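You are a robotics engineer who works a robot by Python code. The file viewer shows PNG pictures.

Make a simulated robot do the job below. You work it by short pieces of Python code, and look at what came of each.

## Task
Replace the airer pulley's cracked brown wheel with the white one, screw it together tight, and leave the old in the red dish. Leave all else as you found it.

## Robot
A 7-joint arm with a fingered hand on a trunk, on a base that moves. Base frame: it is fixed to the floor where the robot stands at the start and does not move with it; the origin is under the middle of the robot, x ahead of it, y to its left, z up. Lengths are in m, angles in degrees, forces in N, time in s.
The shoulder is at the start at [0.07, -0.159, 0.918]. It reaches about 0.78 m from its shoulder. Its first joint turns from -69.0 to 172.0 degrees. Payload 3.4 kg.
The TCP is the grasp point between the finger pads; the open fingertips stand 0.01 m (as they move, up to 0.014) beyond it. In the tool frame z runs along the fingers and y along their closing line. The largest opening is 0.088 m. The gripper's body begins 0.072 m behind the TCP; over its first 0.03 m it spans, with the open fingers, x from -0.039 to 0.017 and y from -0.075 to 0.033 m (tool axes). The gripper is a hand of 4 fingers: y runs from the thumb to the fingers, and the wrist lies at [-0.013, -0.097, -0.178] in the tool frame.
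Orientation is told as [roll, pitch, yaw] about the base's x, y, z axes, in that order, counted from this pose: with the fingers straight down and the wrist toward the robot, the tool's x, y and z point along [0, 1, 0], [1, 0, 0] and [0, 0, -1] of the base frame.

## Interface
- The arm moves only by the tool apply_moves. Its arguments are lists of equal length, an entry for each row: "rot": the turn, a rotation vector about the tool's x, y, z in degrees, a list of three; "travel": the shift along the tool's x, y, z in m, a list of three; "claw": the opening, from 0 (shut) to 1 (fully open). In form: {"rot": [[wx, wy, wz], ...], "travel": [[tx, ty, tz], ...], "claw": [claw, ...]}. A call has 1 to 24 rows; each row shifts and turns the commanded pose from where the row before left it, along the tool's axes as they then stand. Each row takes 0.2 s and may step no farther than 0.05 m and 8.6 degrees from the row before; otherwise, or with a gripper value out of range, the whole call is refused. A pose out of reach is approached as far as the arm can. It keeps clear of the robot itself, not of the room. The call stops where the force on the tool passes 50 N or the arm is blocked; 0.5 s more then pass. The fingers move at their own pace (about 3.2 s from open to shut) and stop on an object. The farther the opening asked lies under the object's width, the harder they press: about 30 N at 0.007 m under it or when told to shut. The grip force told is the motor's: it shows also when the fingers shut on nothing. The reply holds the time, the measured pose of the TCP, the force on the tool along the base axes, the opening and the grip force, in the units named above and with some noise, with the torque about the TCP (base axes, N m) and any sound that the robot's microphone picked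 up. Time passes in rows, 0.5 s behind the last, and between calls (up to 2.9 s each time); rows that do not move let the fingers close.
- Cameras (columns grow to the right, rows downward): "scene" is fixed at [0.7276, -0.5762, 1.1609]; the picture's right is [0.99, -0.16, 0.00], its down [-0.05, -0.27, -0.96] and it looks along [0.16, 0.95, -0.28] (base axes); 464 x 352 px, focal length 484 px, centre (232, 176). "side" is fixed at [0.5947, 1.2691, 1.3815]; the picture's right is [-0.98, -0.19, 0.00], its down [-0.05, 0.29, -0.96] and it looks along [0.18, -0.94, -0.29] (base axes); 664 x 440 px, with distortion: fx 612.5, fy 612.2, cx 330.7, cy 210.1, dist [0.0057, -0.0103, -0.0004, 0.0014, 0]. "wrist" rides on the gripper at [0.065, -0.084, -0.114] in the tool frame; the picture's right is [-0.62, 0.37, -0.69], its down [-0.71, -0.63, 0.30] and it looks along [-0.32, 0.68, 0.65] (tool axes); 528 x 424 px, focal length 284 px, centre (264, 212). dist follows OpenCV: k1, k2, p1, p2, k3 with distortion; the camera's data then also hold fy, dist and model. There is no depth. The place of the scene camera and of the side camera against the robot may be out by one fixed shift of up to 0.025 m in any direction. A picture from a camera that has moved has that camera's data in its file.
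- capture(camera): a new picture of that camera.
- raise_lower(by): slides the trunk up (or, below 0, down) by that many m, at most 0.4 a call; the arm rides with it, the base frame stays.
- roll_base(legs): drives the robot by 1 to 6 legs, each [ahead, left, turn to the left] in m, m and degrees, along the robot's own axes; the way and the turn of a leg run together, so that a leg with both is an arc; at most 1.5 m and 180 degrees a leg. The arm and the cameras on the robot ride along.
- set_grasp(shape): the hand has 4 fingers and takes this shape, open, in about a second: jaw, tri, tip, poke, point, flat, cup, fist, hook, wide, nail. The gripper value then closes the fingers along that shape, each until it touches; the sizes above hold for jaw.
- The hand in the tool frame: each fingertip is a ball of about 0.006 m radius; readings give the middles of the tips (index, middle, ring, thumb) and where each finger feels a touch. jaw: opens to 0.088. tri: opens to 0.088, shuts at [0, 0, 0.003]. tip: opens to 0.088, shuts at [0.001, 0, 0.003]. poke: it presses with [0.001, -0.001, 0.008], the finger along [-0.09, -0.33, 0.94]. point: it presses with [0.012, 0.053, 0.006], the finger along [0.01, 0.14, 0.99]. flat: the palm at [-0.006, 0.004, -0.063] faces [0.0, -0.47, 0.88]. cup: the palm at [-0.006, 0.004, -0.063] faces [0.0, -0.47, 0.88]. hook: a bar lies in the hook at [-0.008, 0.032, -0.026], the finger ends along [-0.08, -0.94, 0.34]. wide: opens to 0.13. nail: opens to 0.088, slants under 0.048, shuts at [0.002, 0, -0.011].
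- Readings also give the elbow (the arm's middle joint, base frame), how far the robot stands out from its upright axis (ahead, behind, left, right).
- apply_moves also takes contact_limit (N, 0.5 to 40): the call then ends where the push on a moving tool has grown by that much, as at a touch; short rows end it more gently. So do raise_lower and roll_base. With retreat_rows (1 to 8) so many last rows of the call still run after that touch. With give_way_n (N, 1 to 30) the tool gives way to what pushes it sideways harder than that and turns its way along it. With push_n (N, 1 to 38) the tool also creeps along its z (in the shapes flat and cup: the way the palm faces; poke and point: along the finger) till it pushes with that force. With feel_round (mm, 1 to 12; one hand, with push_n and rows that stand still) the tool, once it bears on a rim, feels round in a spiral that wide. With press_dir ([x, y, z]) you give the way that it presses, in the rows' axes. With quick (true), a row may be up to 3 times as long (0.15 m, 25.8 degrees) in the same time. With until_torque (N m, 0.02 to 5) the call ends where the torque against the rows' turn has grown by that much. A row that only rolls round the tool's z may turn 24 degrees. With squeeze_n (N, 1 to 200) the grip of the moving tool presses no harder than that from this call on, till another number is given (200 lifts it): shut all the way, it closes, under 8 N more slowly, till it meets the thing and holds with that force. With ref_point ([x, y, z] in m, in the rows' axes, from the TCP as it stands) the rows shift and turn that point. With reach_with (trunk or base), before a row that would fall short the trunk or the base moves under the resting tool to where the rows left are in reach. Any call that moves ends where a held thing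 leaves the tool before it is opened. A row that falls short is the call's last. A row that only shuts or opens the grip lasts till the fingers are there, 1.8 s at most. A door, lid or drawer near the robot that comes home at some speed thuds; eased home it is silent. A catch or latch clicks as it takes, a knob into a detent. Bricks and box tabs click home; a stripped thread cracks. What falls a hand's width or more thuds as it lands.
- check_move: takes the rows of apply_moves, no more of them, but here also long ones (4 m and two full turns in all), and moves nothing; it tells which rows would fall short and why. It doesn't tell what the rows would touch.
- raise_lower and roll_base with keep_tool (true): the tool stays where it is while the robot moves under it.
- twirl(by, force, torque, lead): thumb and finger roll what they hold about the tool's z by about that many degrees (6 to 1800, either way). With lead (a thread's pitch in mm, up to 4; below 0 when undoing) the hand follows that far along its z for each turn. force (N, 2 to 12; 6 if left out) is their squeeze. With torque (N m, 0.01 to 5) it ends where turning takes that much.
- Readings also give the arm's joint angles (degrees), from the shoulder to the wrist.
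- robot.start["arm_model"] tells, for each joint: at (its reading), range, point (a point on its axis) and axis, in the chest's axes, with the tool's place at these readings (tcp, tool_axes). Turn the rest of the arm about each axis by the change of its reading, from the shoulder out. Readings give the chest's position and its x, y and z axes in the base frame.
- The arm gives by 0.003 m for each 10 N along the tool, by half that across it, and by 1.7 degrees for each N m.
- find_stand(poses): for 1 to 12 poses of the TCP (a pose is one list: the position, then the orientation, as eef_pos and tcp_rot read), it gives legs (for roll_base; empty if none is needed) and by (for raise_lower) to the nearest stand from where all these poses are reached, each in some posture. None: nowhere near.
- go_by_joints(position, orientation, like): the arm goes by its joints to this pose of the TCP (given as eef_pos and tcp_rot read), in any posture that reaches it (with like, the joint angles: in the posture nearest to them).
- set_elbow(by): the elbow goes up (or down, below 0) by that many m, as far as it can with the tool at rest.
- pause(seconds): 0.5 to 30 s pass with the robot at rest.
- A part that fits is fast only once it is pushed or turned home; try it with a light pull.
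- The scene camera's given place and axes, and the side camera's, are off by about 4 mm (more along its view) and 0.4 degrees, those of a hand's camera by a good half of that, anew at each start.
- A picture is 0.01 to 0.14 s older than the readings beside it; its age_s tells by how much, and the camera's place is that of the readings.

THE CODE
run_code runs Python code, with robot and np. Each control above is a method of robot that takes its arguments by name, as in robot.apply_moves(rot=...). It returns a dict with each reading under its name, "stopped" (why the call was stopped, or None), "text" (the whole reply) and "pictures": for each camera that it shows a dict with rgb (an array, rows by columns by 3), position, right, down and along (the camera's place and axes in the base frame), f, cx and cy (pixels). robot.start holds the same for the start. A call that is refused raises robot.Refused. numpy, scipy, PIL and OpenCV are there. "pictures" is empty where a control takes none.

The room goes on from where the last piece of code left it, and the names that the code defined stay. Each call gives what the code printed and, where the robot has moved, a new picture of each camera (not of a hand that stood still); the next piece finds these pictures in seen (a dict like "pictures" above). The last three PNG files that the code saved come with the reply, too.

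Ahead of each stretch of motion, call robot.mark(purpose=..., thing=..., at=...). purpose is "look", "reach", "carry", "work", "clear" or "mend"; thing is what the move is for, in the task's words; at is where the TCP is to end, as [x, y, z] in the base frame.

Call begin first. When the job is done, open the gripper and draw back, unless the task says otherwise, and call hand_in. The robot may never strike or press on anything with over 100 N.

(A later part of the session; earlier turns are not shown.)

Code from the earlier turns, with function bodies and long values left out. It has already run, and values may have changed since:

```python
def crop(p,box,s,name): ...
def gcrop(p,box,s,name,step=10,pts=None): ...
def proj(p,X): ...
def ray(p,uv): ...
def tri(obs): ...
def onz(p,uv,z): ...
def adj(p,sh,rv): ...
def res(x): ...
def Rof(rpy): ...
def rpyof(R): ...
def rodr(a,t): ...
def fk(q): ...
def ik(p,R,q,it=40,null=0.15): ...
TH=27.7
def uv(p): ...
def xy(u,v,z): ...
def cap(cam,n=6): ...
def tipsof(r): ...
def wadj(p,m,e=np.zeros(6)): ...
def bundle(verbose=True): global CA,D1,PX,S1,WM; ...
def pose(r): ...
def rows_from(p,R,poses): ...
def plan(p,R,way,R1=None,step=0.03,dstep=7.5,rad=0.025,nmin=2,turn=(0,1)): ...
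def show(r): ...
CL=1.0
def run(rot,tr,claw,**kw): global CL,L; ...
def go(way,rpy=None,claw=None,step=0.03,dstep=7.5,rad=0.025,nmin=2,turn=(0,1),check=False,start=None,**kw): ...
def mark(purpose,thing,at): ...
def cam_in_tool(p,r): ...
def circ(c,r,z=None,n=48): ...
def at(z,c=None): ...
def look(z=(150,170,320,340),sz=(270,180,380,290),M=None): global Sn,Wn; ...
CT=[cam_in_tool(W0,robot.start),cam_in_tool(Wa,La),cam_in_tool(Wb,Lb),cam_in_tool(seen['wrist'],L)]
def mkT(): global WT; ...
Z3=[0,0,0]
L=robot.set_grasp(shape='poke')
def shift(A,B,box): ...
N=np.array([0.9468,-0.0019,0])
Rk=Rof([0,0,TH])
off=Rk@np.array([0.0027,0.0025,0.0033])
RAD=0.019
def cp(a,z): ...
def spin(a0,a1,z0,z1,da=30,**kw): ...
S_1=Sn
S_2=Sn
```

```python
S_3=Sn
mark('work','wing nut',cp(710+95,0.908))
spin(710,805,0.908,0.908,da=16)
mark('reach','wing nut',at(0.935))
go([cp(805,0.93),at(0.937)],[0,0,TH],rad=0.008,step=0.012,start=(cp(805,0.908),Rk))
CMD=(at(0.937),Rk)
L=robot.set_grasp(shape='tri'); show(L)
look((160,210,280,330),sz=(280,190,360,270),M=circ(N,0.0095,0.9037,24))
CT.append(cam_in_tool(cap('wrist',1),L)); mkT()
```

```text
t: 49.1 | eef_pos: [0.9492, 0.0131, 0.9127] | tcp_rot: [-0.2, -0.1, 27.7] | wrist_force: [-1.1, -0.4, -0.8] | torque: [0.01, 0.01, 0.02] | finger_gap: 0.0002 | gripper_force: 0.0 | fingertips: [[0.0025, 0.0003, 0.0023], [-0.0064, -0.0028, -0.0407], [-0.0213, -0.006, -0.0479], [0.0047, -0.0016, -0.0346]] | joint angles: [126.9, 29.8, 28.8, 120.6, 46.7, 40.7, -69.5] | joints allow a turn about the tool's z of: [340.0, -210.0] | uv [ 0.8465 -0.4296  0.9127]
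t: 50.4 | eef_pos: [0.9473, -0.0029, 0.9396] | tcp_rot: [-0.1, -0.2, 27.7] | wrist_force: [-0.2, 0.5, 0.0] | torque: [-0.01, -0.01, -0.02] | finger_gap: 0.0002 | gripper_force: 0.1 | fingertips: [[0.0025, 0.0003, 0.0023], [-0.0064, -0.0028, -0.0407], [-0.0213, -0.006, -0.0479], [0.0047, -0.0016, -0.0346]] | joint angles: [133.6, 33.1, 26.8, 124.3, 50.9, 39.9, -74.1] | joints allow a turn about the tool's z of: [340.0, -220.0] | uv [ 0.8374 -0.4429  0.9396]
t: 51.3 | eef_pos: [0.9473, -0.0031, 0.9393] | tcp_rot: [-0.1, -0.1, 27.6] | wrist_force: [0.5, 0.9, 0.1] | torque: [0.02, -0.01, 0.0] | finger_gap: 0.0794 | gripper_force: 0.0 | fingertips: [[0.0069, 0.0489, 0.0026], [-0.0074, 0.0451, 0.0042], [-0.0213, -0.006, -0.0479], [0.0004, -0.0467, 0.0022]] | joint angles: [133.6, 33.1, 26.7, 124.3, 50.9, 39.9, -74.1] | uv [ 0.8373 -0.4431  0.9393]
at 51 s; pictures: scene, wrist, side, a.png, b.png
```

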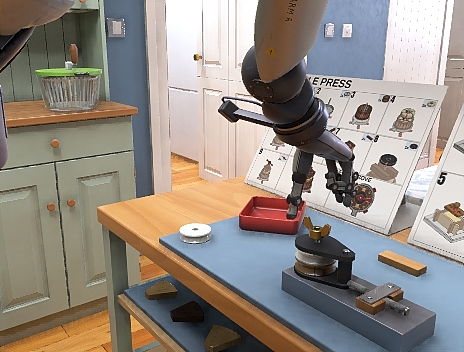

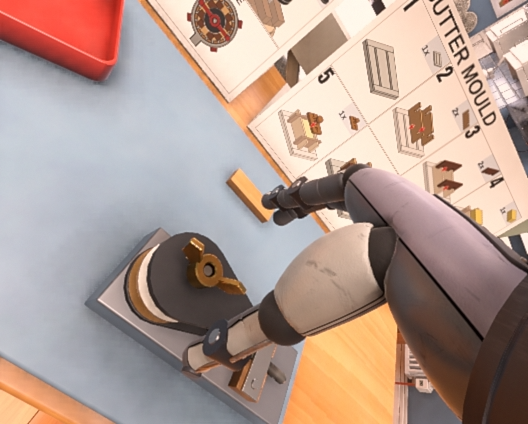

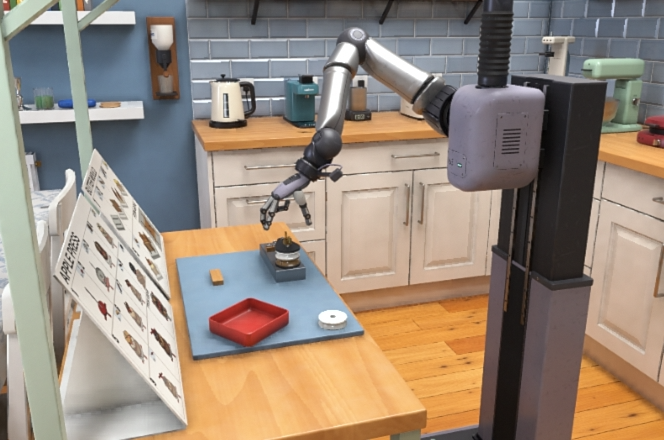

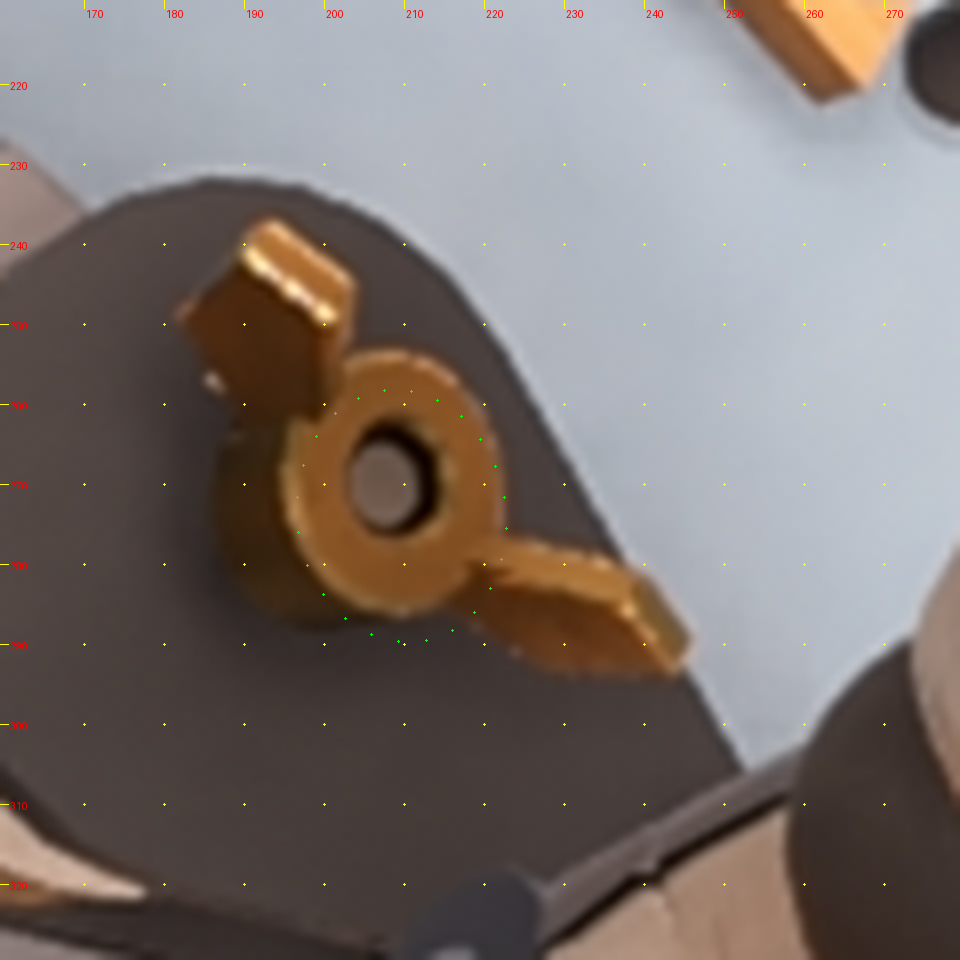

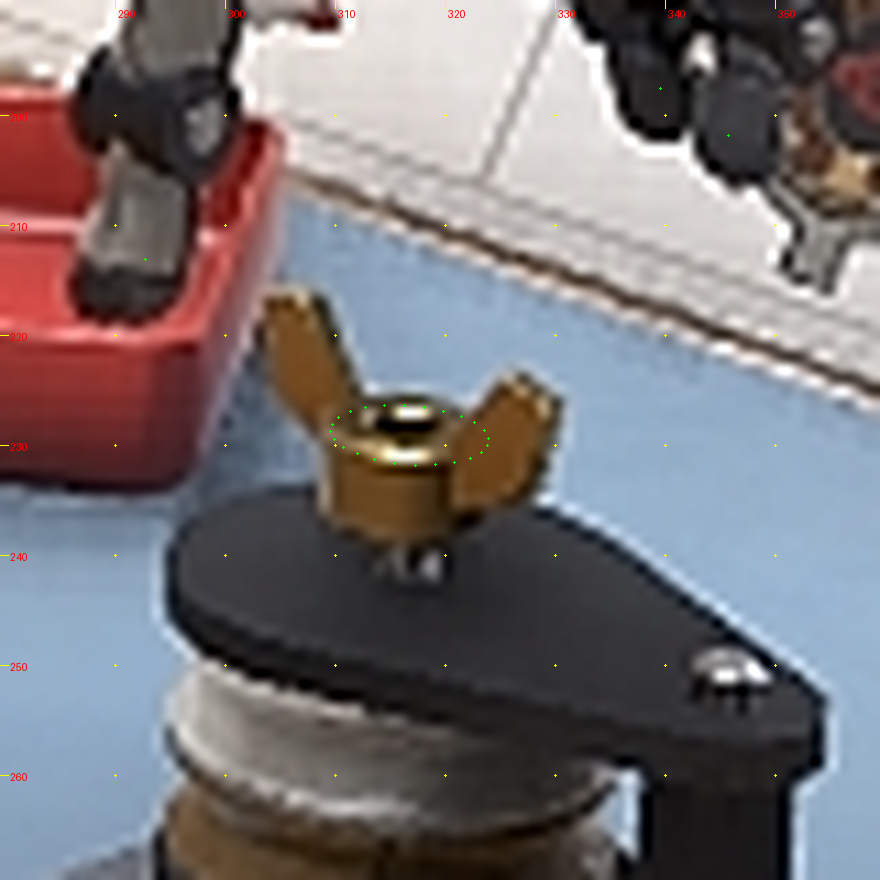

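```python
def wcam(r=None):
    p,R=pose(L if r is None else r); q=dict(WT); q['position']=p+R@WT['position']
    for a in ('right','down','along'): q[a]=R@WT[a]
    return q
print(tri([(Wn,(208.7,269.7)),(Sn,(316,228.6))]),tri([(wcam(),(208.7,269.7)),(Sn,(316,228.6))]),onz(wcam(),(208.7,269.7),0.904),CT[-1][0])
def goc(way,rpy=None,**kw):
    global CMD
    st=CMD; r=go(way,rpy,start=st,**kw)
    if kw.get('check'): return
    R1=st[1] if rpy is None else Rof(rpy)
    CMD=(np.array(way[-1],float),R1)
    if r['stopped']: CMD=(np.array([way[-1][0],way[-1][1],r['eef_pos'][2]]),R1)
    print('   err uv',uv(np.array(r['eef_pos'])-CMD[0])); return r
N=np.array([0.9470,-0.0008,0])
mark('reach','wing nut',at(0.9015))
goc([at(0.92),at(0.9012)],claw=0.36,step=0.007,rad=0.005,squeeze_n=6)
look((190,200,300,310),sz=(280,190,360,270))
```

```text
(array([0.9468, 0.0007, 0.9034]), [array([-0.3,  0.1]), array([ 0.1, -0.1])]) (array([0.9465, 0.0003, 0.9034]), [array([ 0.1, -0. ]), array([-0.,  0.])]) [0.946  0.0003 0.904 ] [ 0.0645 -0.0832 -0.113 ]
t: 53.4 | eef_pos: [0.9468, -0.0017, 0.9033] | tcp_rot: [-0.1, -0.1, 27.6] | wrist_force: [0.4, -0.2, 0.5] | torque: [0.0, -0.02, -0.01] | finger_gap: 0.0325 | gripper_force: 0.0 | fingertips: [[0.008, 0.0205, 0.0038], [-0.0071, 0.0226, 0.0035], [-0.0213, -0.006, -0.0479], [0.0001, -0.0223, 0.0019]] | joint angles: [126.0, 32.6, 27.7, 122.1, 43.1, 41.4, -68.9] | joints allow a turn about the tool's z of: [340.0, -220.0] | uv [ 0.8375 -0.4416  0.9033]
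   err uv [-0.0006 -0.0007  0.0021]
at 53 s; pictures: scene, wrist, side, a.png, b.png
```

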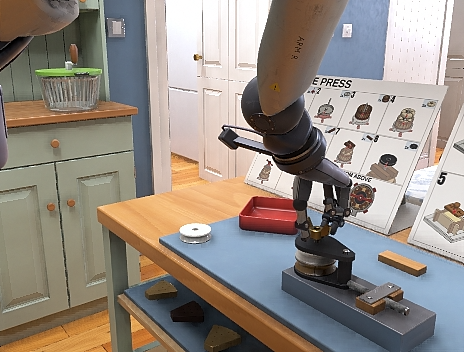

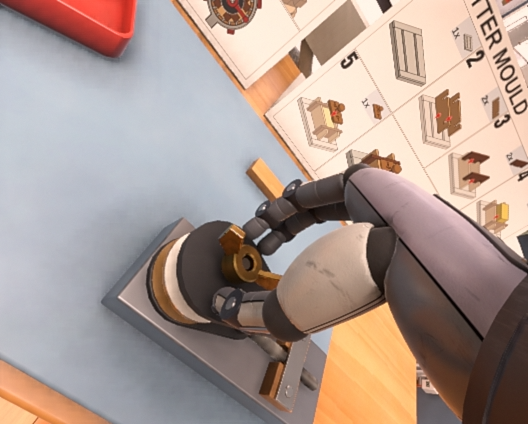

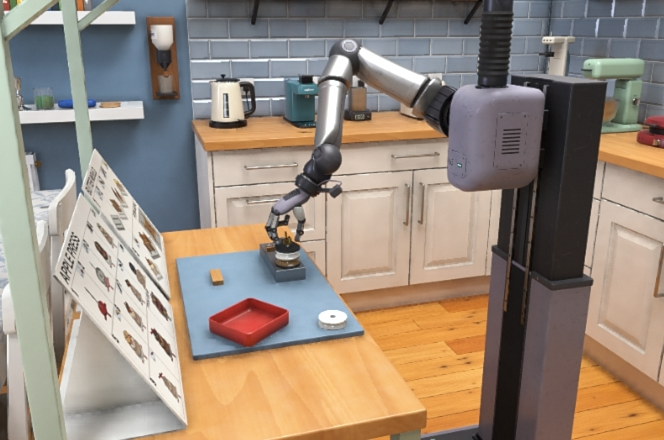

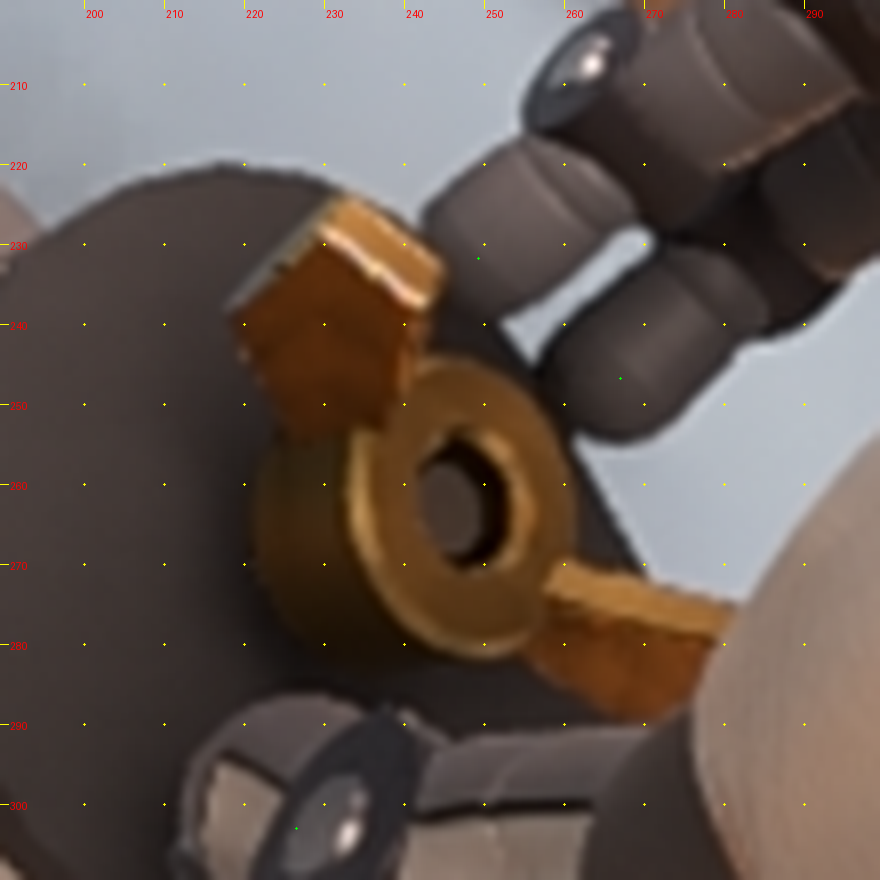

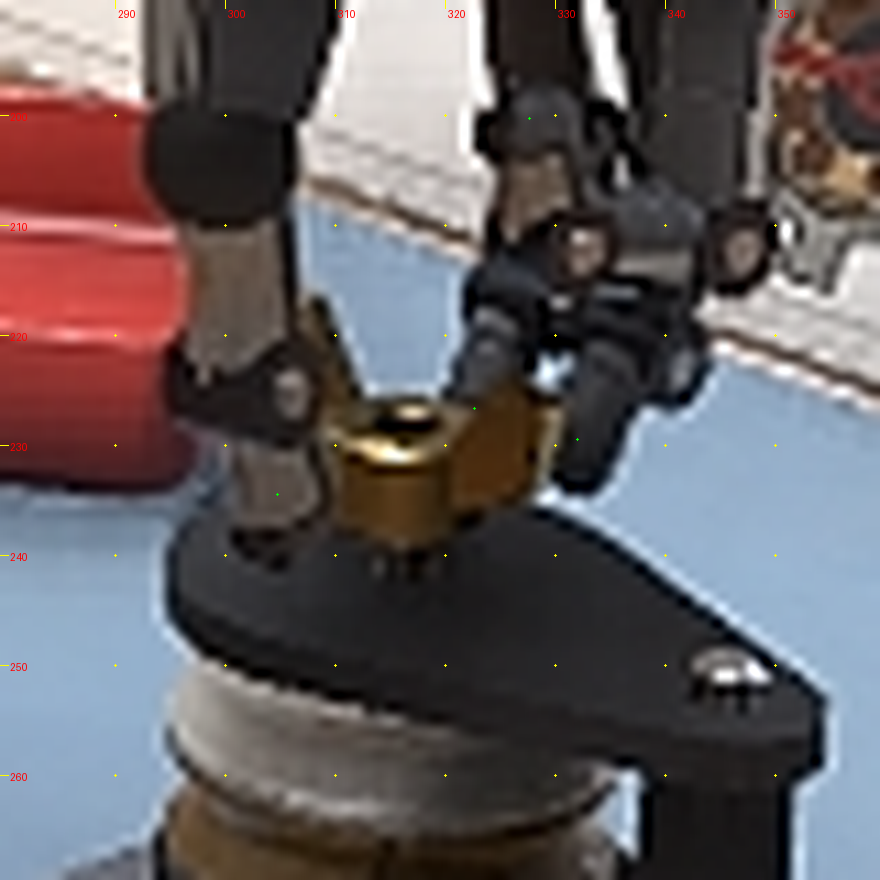

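```python
print(onz(WT,(247.2,262.8),-0.0005))
CMD=(CMD[0]+[0,0,0.002],CMD[1])
def rel(d,claw,n=1,hold=0,**kw):
    global CMD
    d=np.array(d,float); r=run([Z3]*(n+hold),[CMD[1].T@d/n]*n+[Z3]*hold,claw,**kw); CMD=(CMD[0]+d,CMD[1])
    if r['stopped']: CMD[0][2]=r['eef_pos'][2]
    return r
rel(xy(0,0.0005,-0.001),0.0,hold=7,squeeze_n=6)
if L['gripper_force']>3:
    mark('carry','wing nut',at(0.92))
    rel([0,0,0.016],0.0,n=5,contact_limit=2.5)
look((190,200,300,310),sz=(280,180,360,260))
```

```text
[ 0.0024 -0.0018 -0.0005]
t: 55.6 | eef_pos: [0.9488, -0.0013, 0.9011] | tcp_rot: [-0.1, -0.1, 27.6] | wrist_force: [0.7, -0.7, 0.2] | mean force: [0.32, -0.33, 0.32] | torque: [-0.03, -0.04, -0.03] | finger_gap: 0.0137 | gripper_force: 5.1 | fingertips: [[0.008, 0.012, 0.0035], [-0.0068, 0.0109, 0.0033], [-0.0213, -0.0052, -0.0531], [0.0001, -0.0151, 0.0015]] | touch: [[0.0065, 0.0083, 0.0028], [-0.005, 0.0069, 0.0027], -, [0.0021, -0.0095, 0.0011]] | joint angles: [125.7, 32.6, 27.8, 121.9, 42.8, 41.5, -68.7] | joints allow a turn about the tool's z of: [340.0, -220.0] | uv [ 0.8395 -0.4422  0.9011]
t: 57.1 | eef_pos: [0.9494, -0.0017, 0.9175] | tcp_rot: [-0.1, -0.1, 27.6] | wrist_force: [-0.7, 0.2, 0.5] | torque: [0.01, 0.0, 0.0] | finger_gap: 0.0135 | gripper_force: 5.9 | fingertips: [[0.0066, 0.0126, 0.0032], [-0.0082, 0.0102, 0.0034], [-0.021, -0.004, -0.0555], [-0.0005, -0.014, 0.0022]] | touch: [[0.0062, 0.0081, 0.0034], [-0.0055, 0.0059, 0.0031], -, [0.0022, -0.0099, 0.0019]] | joint angles: [129.2, 32.4, 27.1, 123.0, 46.1, 40.6, -70.5] | joints allow a turn about the tool's z of: [340.0, -220.0] | uv [ 0.8398 -0.4428  0.9175]
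at 57 s; pictures: scene, wrist, side, a.png, b.png
```

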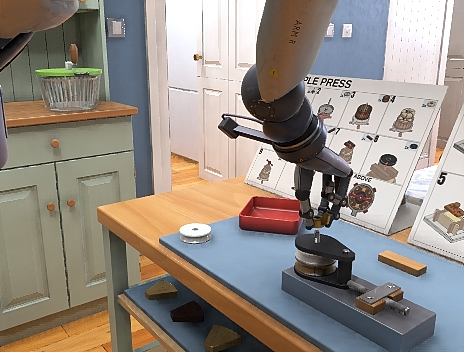

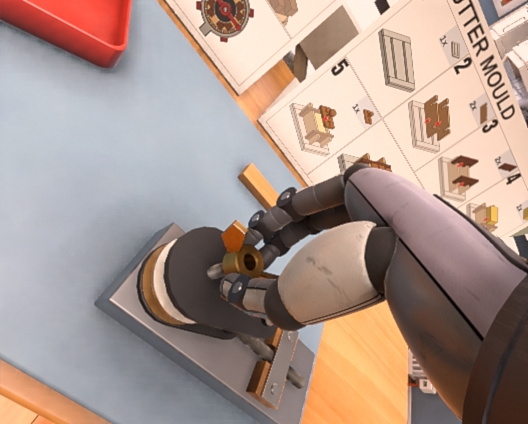

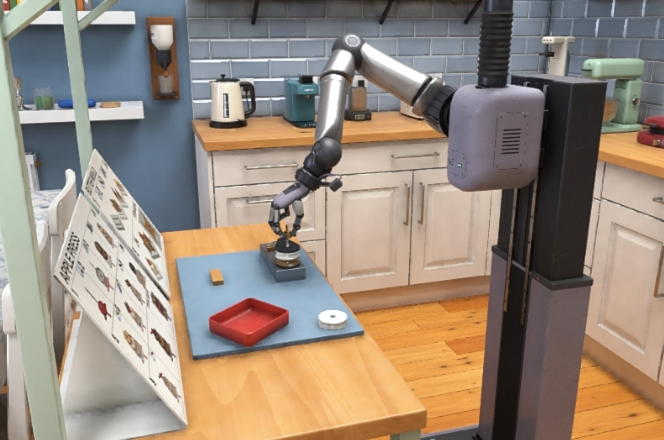

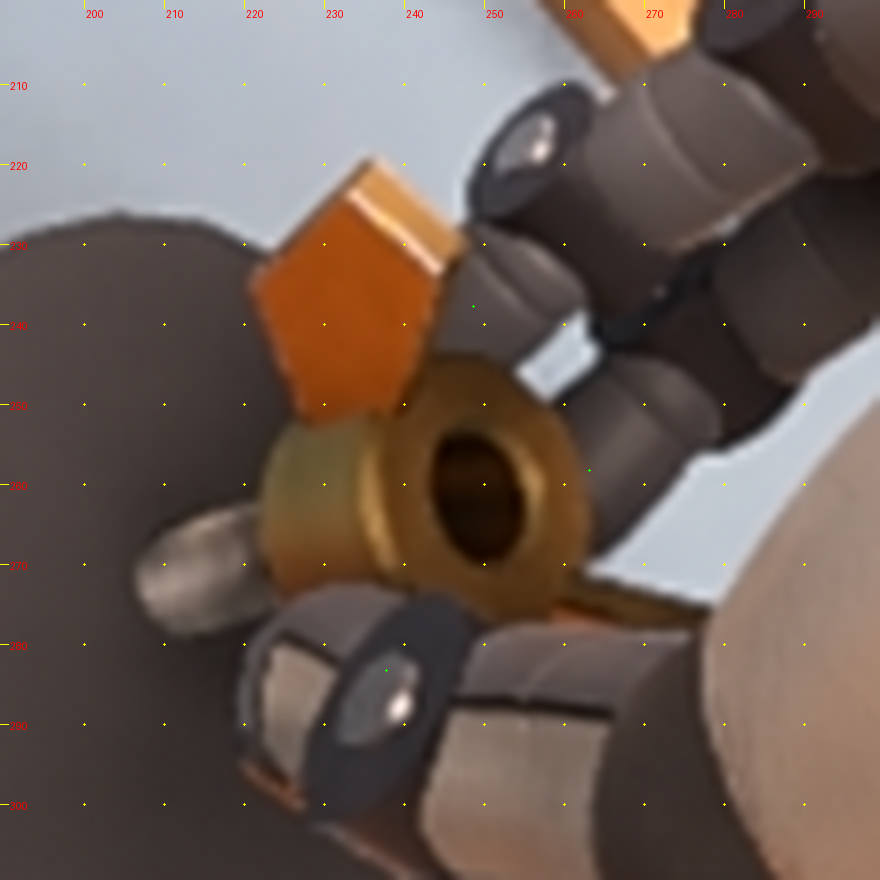

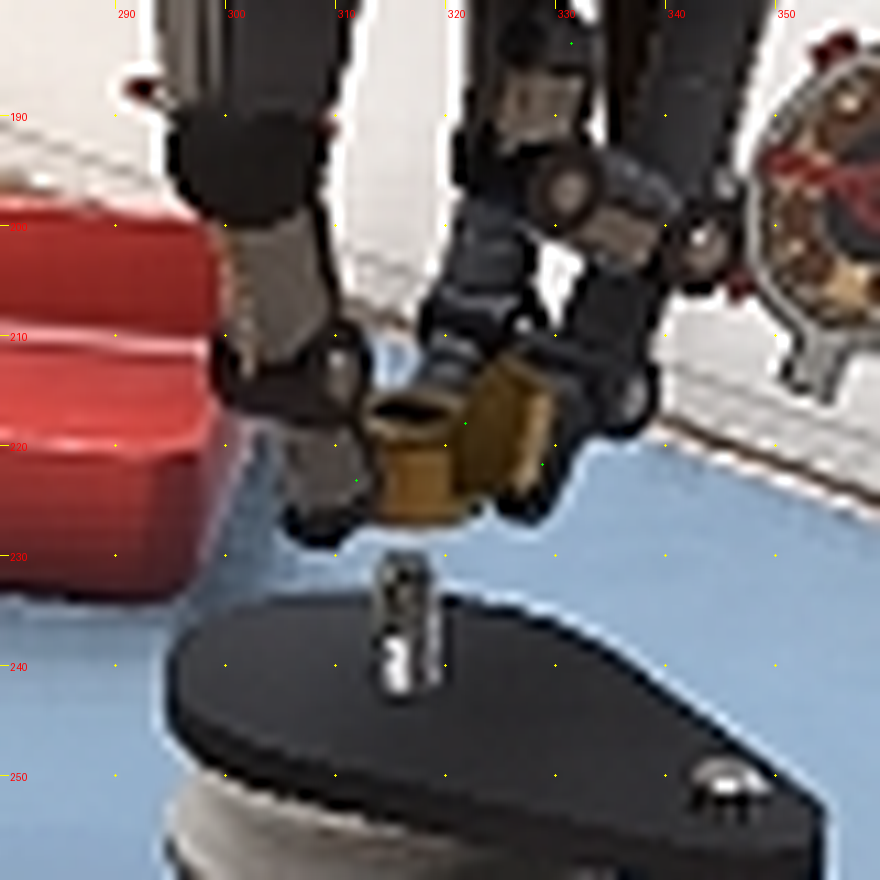

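```python
NP=xy(0.905,-0.35,0)
mark('carry','wing nut',at(0.82,NP))
goc([at(0.927),at(0.915,NP),at(0.83,NP)],step=0.025,rad=0.03)
goc([at(0.817,NP)],step=0.003,contact_limit=2)
look((190,200,300,310),sz=(270,190,350,270))
```

```text
t: 59.7 | eef_pos: [0.9655, 0.1097, 0.8288] | tcp_rot: [-0.2, -0.1, 27.6] | wrist_force: [-0.7, 0.4, -0.1] | torque: [-0.02, 0.04, -0.02] | finger_gap: 0.0029 | gripper_force: 0.0 | fingertips: [[0.0078, 0.0072, 0.0026], [-0.0085, 0.0049, 0.0031], [-0.0214, -0.0064, -0.0483], [0.0002, -0.0079, 0.0018]] | joint angles: [106.0, 11.6, 35.2, 94.5, 49.0, 38.9, -66.8] | joints allow a turn about the tool's z of: [110.0, -130.0] | stopped in row 11: the held thing left the tool; the commanded pose is now the measured one | uv [ 0.9058 -0.3517  0.8288]
   err uv [ 0.0008 -0.0017  0.    ]
t: 61.5 | eef_pos: [0.9653, 0.11, 0.822] | tcp_rot: [-0.2, -0.1, 27.6] | wrist_force: [1.0, -0.2, 0.0] | torque: [0.0, 0.0, 0.02] | finger_gap: 0.0 | gripper_force: 6.5 | fingertips: [[0.0064, 0.0021, 0.003], [-0.0081, 0.0013, 0.0025], [-0.0211, -0.004, -0.0533], [0.0004, -0.0035, 0.0026]] | joint angles: [104.8, 11.2, 35.0, 93.6, 48.0, 38.8, -66.0] | joints allow a turn about the tool's z of: [110.0, -120.0] | stopped in row 6: the force on the tool changed by as much as was asked; the commanded pose now lies on the row's line, as far along as the tool got | uv [ 0.9058 -0.3513  0.822 ]
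   err uv [ 0.0008 -0.0013  0.    ]
at 62 s; pictures: scene, wrist, side, a.png, b.png
```

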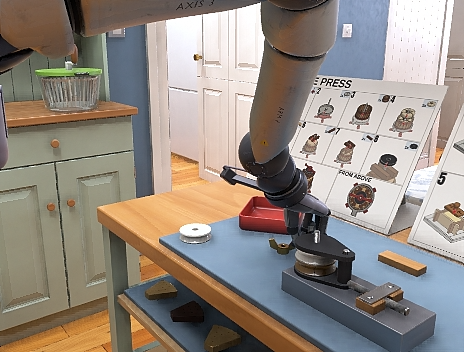

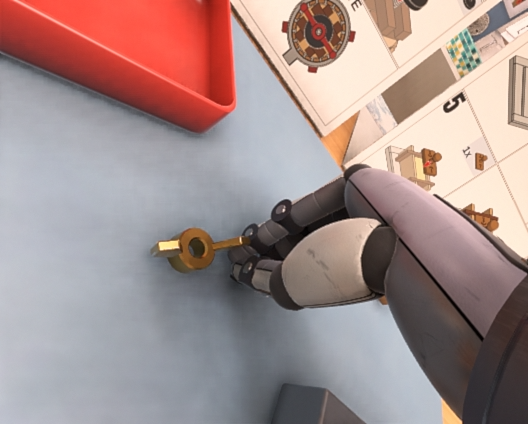

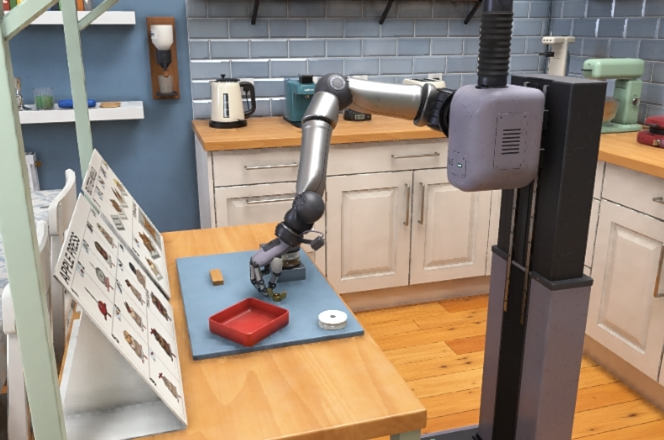

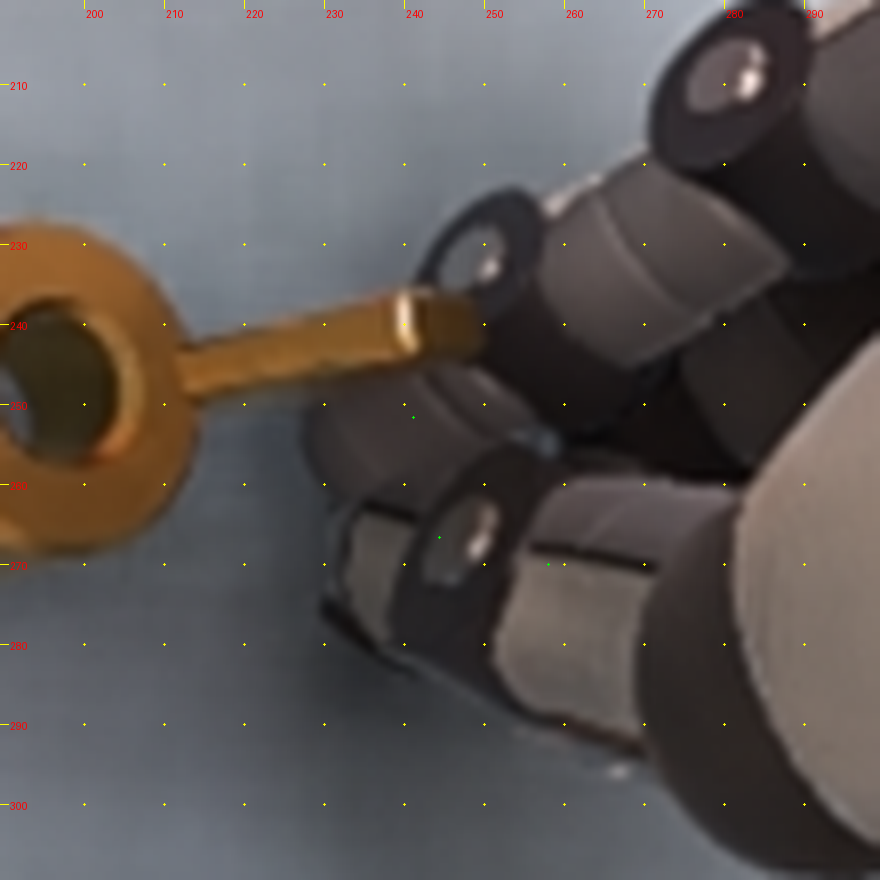

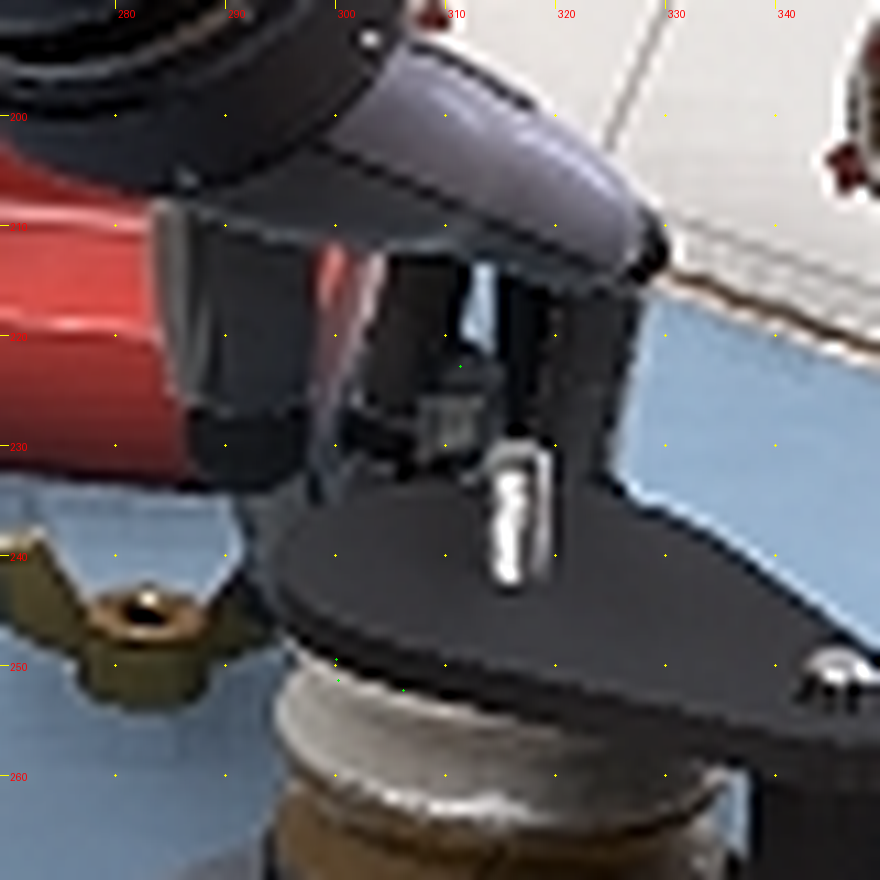

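```python
NUT,e=tri([(Wn,(197,247.5)),(Sn,(282.8,245.3))]); print(NUT,uv(NUT),e)
a=onz(Wn,(162,247),NUT[2]+0.0115);b=onz(Wn,(244,240),NUT[2]+0.0115);print(uv(a),uv(b))
N=np.array([0.9472,-0.0008,0])
CG=N+xy(0,-0.0015,0)
mark('reach','top cheek',at(0.912,CG))
p,R=CMD
ps=plan(p,R,[p+xy(0.002,-0.004,0.03),p+xy(0,-0.008,0.115),at(0.937,CG),at(0.912,CG)],Rof([0,0,TH+0.3]),step=0.022,rad=0.03)
rot,tr=rows_from(p,R,ps)
run(rot+[Z3]*2,tr+[Z3]*2,[0.0 if q[0][2]<0.865 else 0.85 for q in ps]+[0.85]*2); CMD=ps[-1]
print('err',uv(np.array(L['eef_pos'])-CMD[0]))
look((150,200,290,340),sz=(270,190,370,290),M=np.vstack([circ(N,0.0285,0.887),at(0.8997)]))
```

```text
[0.9376 0.1278 0.8227] [ 0.8896 -0.3227  0.8227] [array([ 1.4, -0.6]), array([-0.4,  0.2])]
[ 0.8717 -0.3074  0.8342] [ 0.9025 -0.3354  0.8342]
t: 65.2 | eef_pos: [0.9498, -0.0033, 0.9101] | tcp_rot: [-0.1, 0.0, 27.9] | wrist_force: [0.3, -0.1, -0.4] | mean force: [0.08, 0.02, 0.0] | torque: [-0.01, 0.0, 0.02] | finger_gap: 0.0744 | gripper_force: 0.0 | fingertips: [[0.0078, 0.0425, 0.0037], [-0.0076, 0.0427, 0.0049], [-0.0214, -0.0051, -0.0452], [0.0001, -0.0441, 0.0024]] | joint angles: [128.2, 32.4, 26.6, 122.5, 44.3, 40.0, -69.7] | joints allow a turn about the tool's z of: [340.0, -220.0] | uv [ 0.8394 -0.4444  0.9101]
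err [ 0.0011 -0.0019 -0.0019]
at 65 s; pictures: scene, wrist, side, a.png, b.png
```

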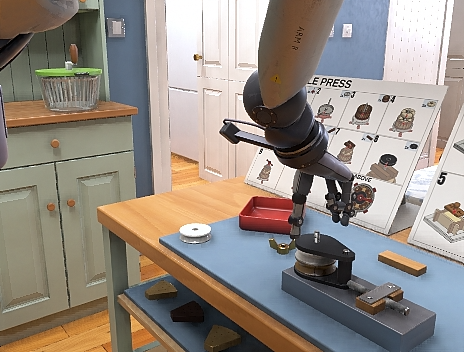

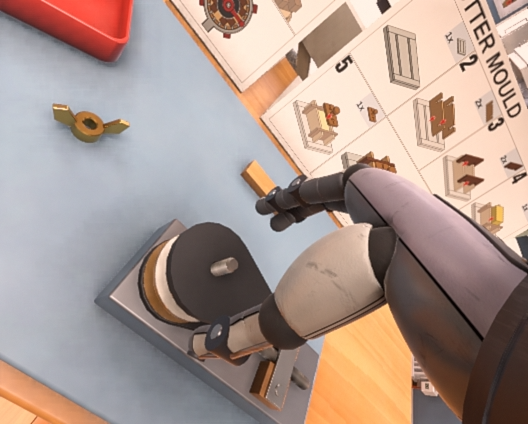

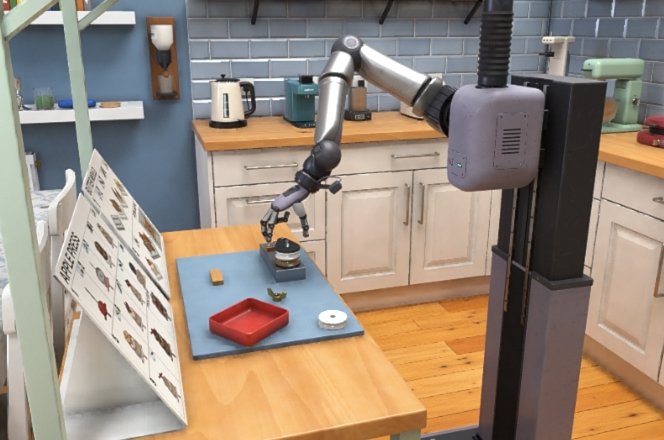

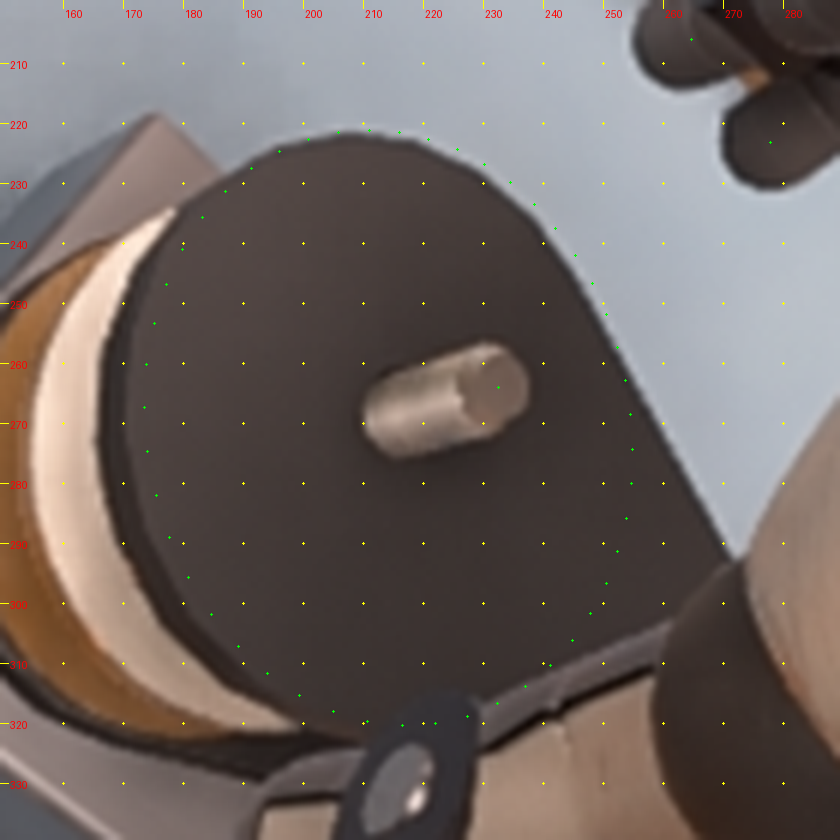

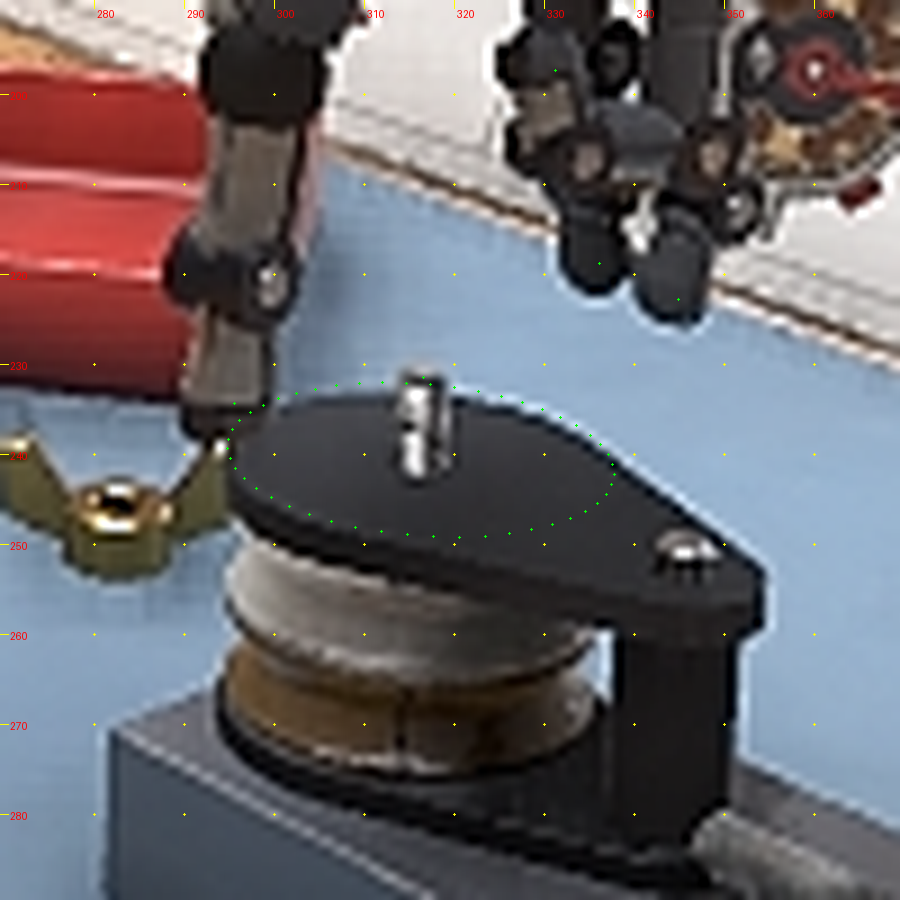

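```python
CT.append(cam_in_tool(cap('wrist',1),L)); mkT()
W_nut=Wn; S_nut=Sn
CMD=(CMD[0]+xy(0.0008,-0.0017,-0.0012),CMD[1])
def fixcmd(r,tgt,R1):
    global CMD
    CMD=(np.array(tgt,float),R1)
    if r['stopped']:
        if 'now the measured one' in r['text']: CMD=pose(r)
        else: CMD=(np.array([tgt[0],tgt[1],r['eef_pos'][2]]),R1)
def goc(way,rpy=None,**kw):
    st=CMD; r=go(way,rpy,start=st,**kw)
    if kw.get('check'): return
    fixcmd(r,way[-1],st[1] if rpy is None else Rof(rpy))
    print('   err uv',uv(np.array(r['eef_pos'])-CMD[0])); return r
def rel(d,claw,n=1,hold=0,**kw):
    d=np.array(d,float); r=run([Z3]*(n+hold),[CMD[1].T@d/n]*n+[Z3]*hold,claw,**kw); fixcmd(r,CMD[0]+d,CMD[1]); return r
CG=N+xy(0.0005,-0.002,0)
mark('reach','top cheek',at(0.8872,CG))
goc([at(0.8872,CG)],claw=0.78,step=0.005,contact_limit=3)
look((170,180,310,340),sz=(275,200,365,290),M=np.vstack([circ(N,0.029,0.8863),at(0.8997)]))
```

```text
t: 67.1 | eef_pos: [0.9475, -0.0047, 0.8877] | tcp_rot: [-0.2, 0.0, 28.1] | wrist_force: [0.3, -0.6, 0.1] | torque: [-0.02, 0.03, -0.01] | finger_gap: 0.0679 | gripper_force: 0.1 | fingertips: [[0.0073, 0.0401, 0.004], [-0.0069, 0.0394, 0.0033], [-0.0214, -0.0051, -0.0452], [0.0005, -0.0413, 0.0021]] | joint angles: [122.7, 33.3, 27.9, 121.2, 39.1, 41.9, -67.3] | joints allow a turn about the tool's z of: [340.0, -220.0] | uv [ 0.8367 -0.4446  0.8877]
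   err uv [-0.002  -0.0016  0.0005]
at 67 s; pictures: scene, wrist, side, a.png, b.png
```

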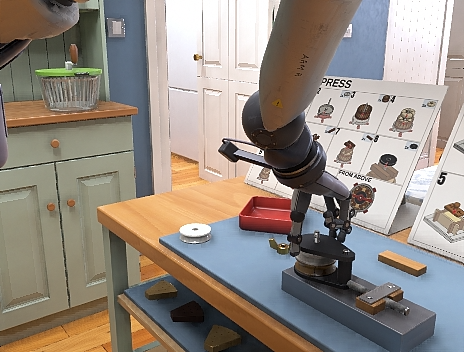

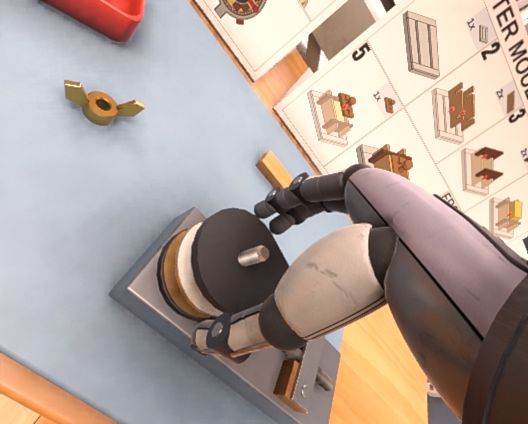

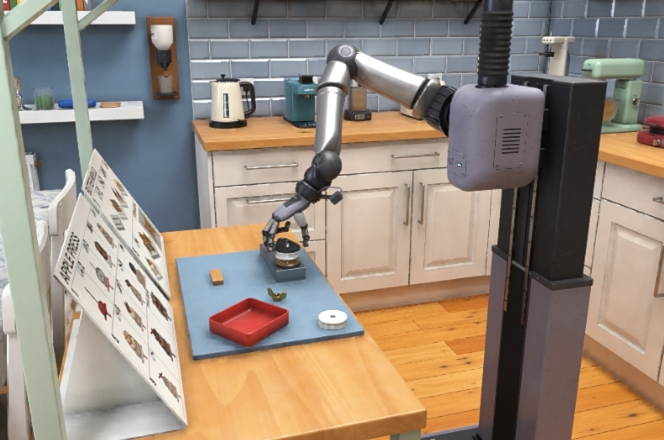

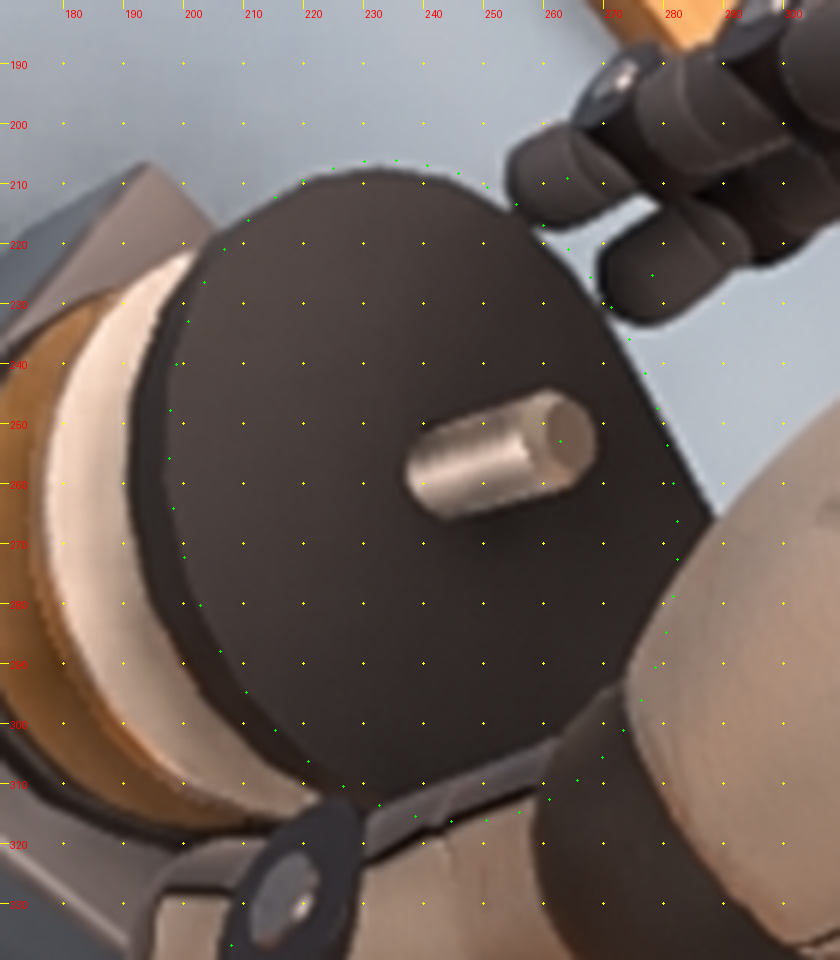

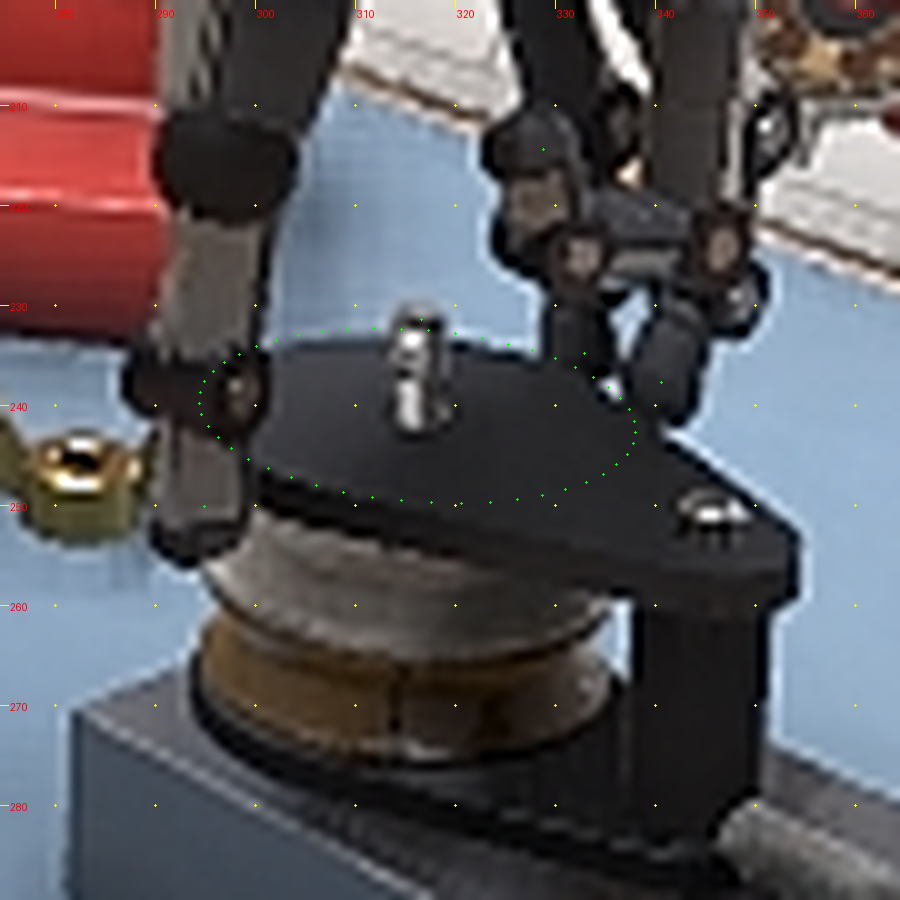

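```python
print(onz(WT,(264.2,252.8),0.8877-0.8997))
rel(xy(0.0012,0.0012,-0.0002),0.0,hold=7,squeeze_n=10)
look((170,180,310,340),sz=(275,200,365,290))
W_ch0=Wn; L_ch0=L
```

```text
[ 0.0029  0.0017 -0.012 ]
t: 69.0 | eef_pos: [0.9474, -0.0035, 0.8875] | tcp_rot: [-0.2, 0.0, 28.1] | wrist_force: [-0.5, -0.3, 0.2] | mean force: [-0.16, -0.54, 0.01] | torque: [0.03, 0.03, 0.02] | finger_gap: 0.0508 | gripper_force: 10.3 | fingertips: [[0.0072, 0.0321, 0.0035], [-0.007, 0.0314, 0.0026], [-0.0216, -0.0059, -0.0518], [0.0, -0.0323, 0.004]] | touch: [[0.006, 0.0291, 0.0039], [-0.0068, 0.0275, 0.0032], -, [0.0015, -0.0279, 0.003]] | joint angles: [122.4, 33.0, 28.1, 120.9, 39.2, 41.8, -67.3] | joints allow a turn about the tool's z of: [340.0, -210.0] | uv [ 0.8372 -0.4435  0.8875]
at 69 s; pictures: scene, wrist, side, a.png, b.png
```

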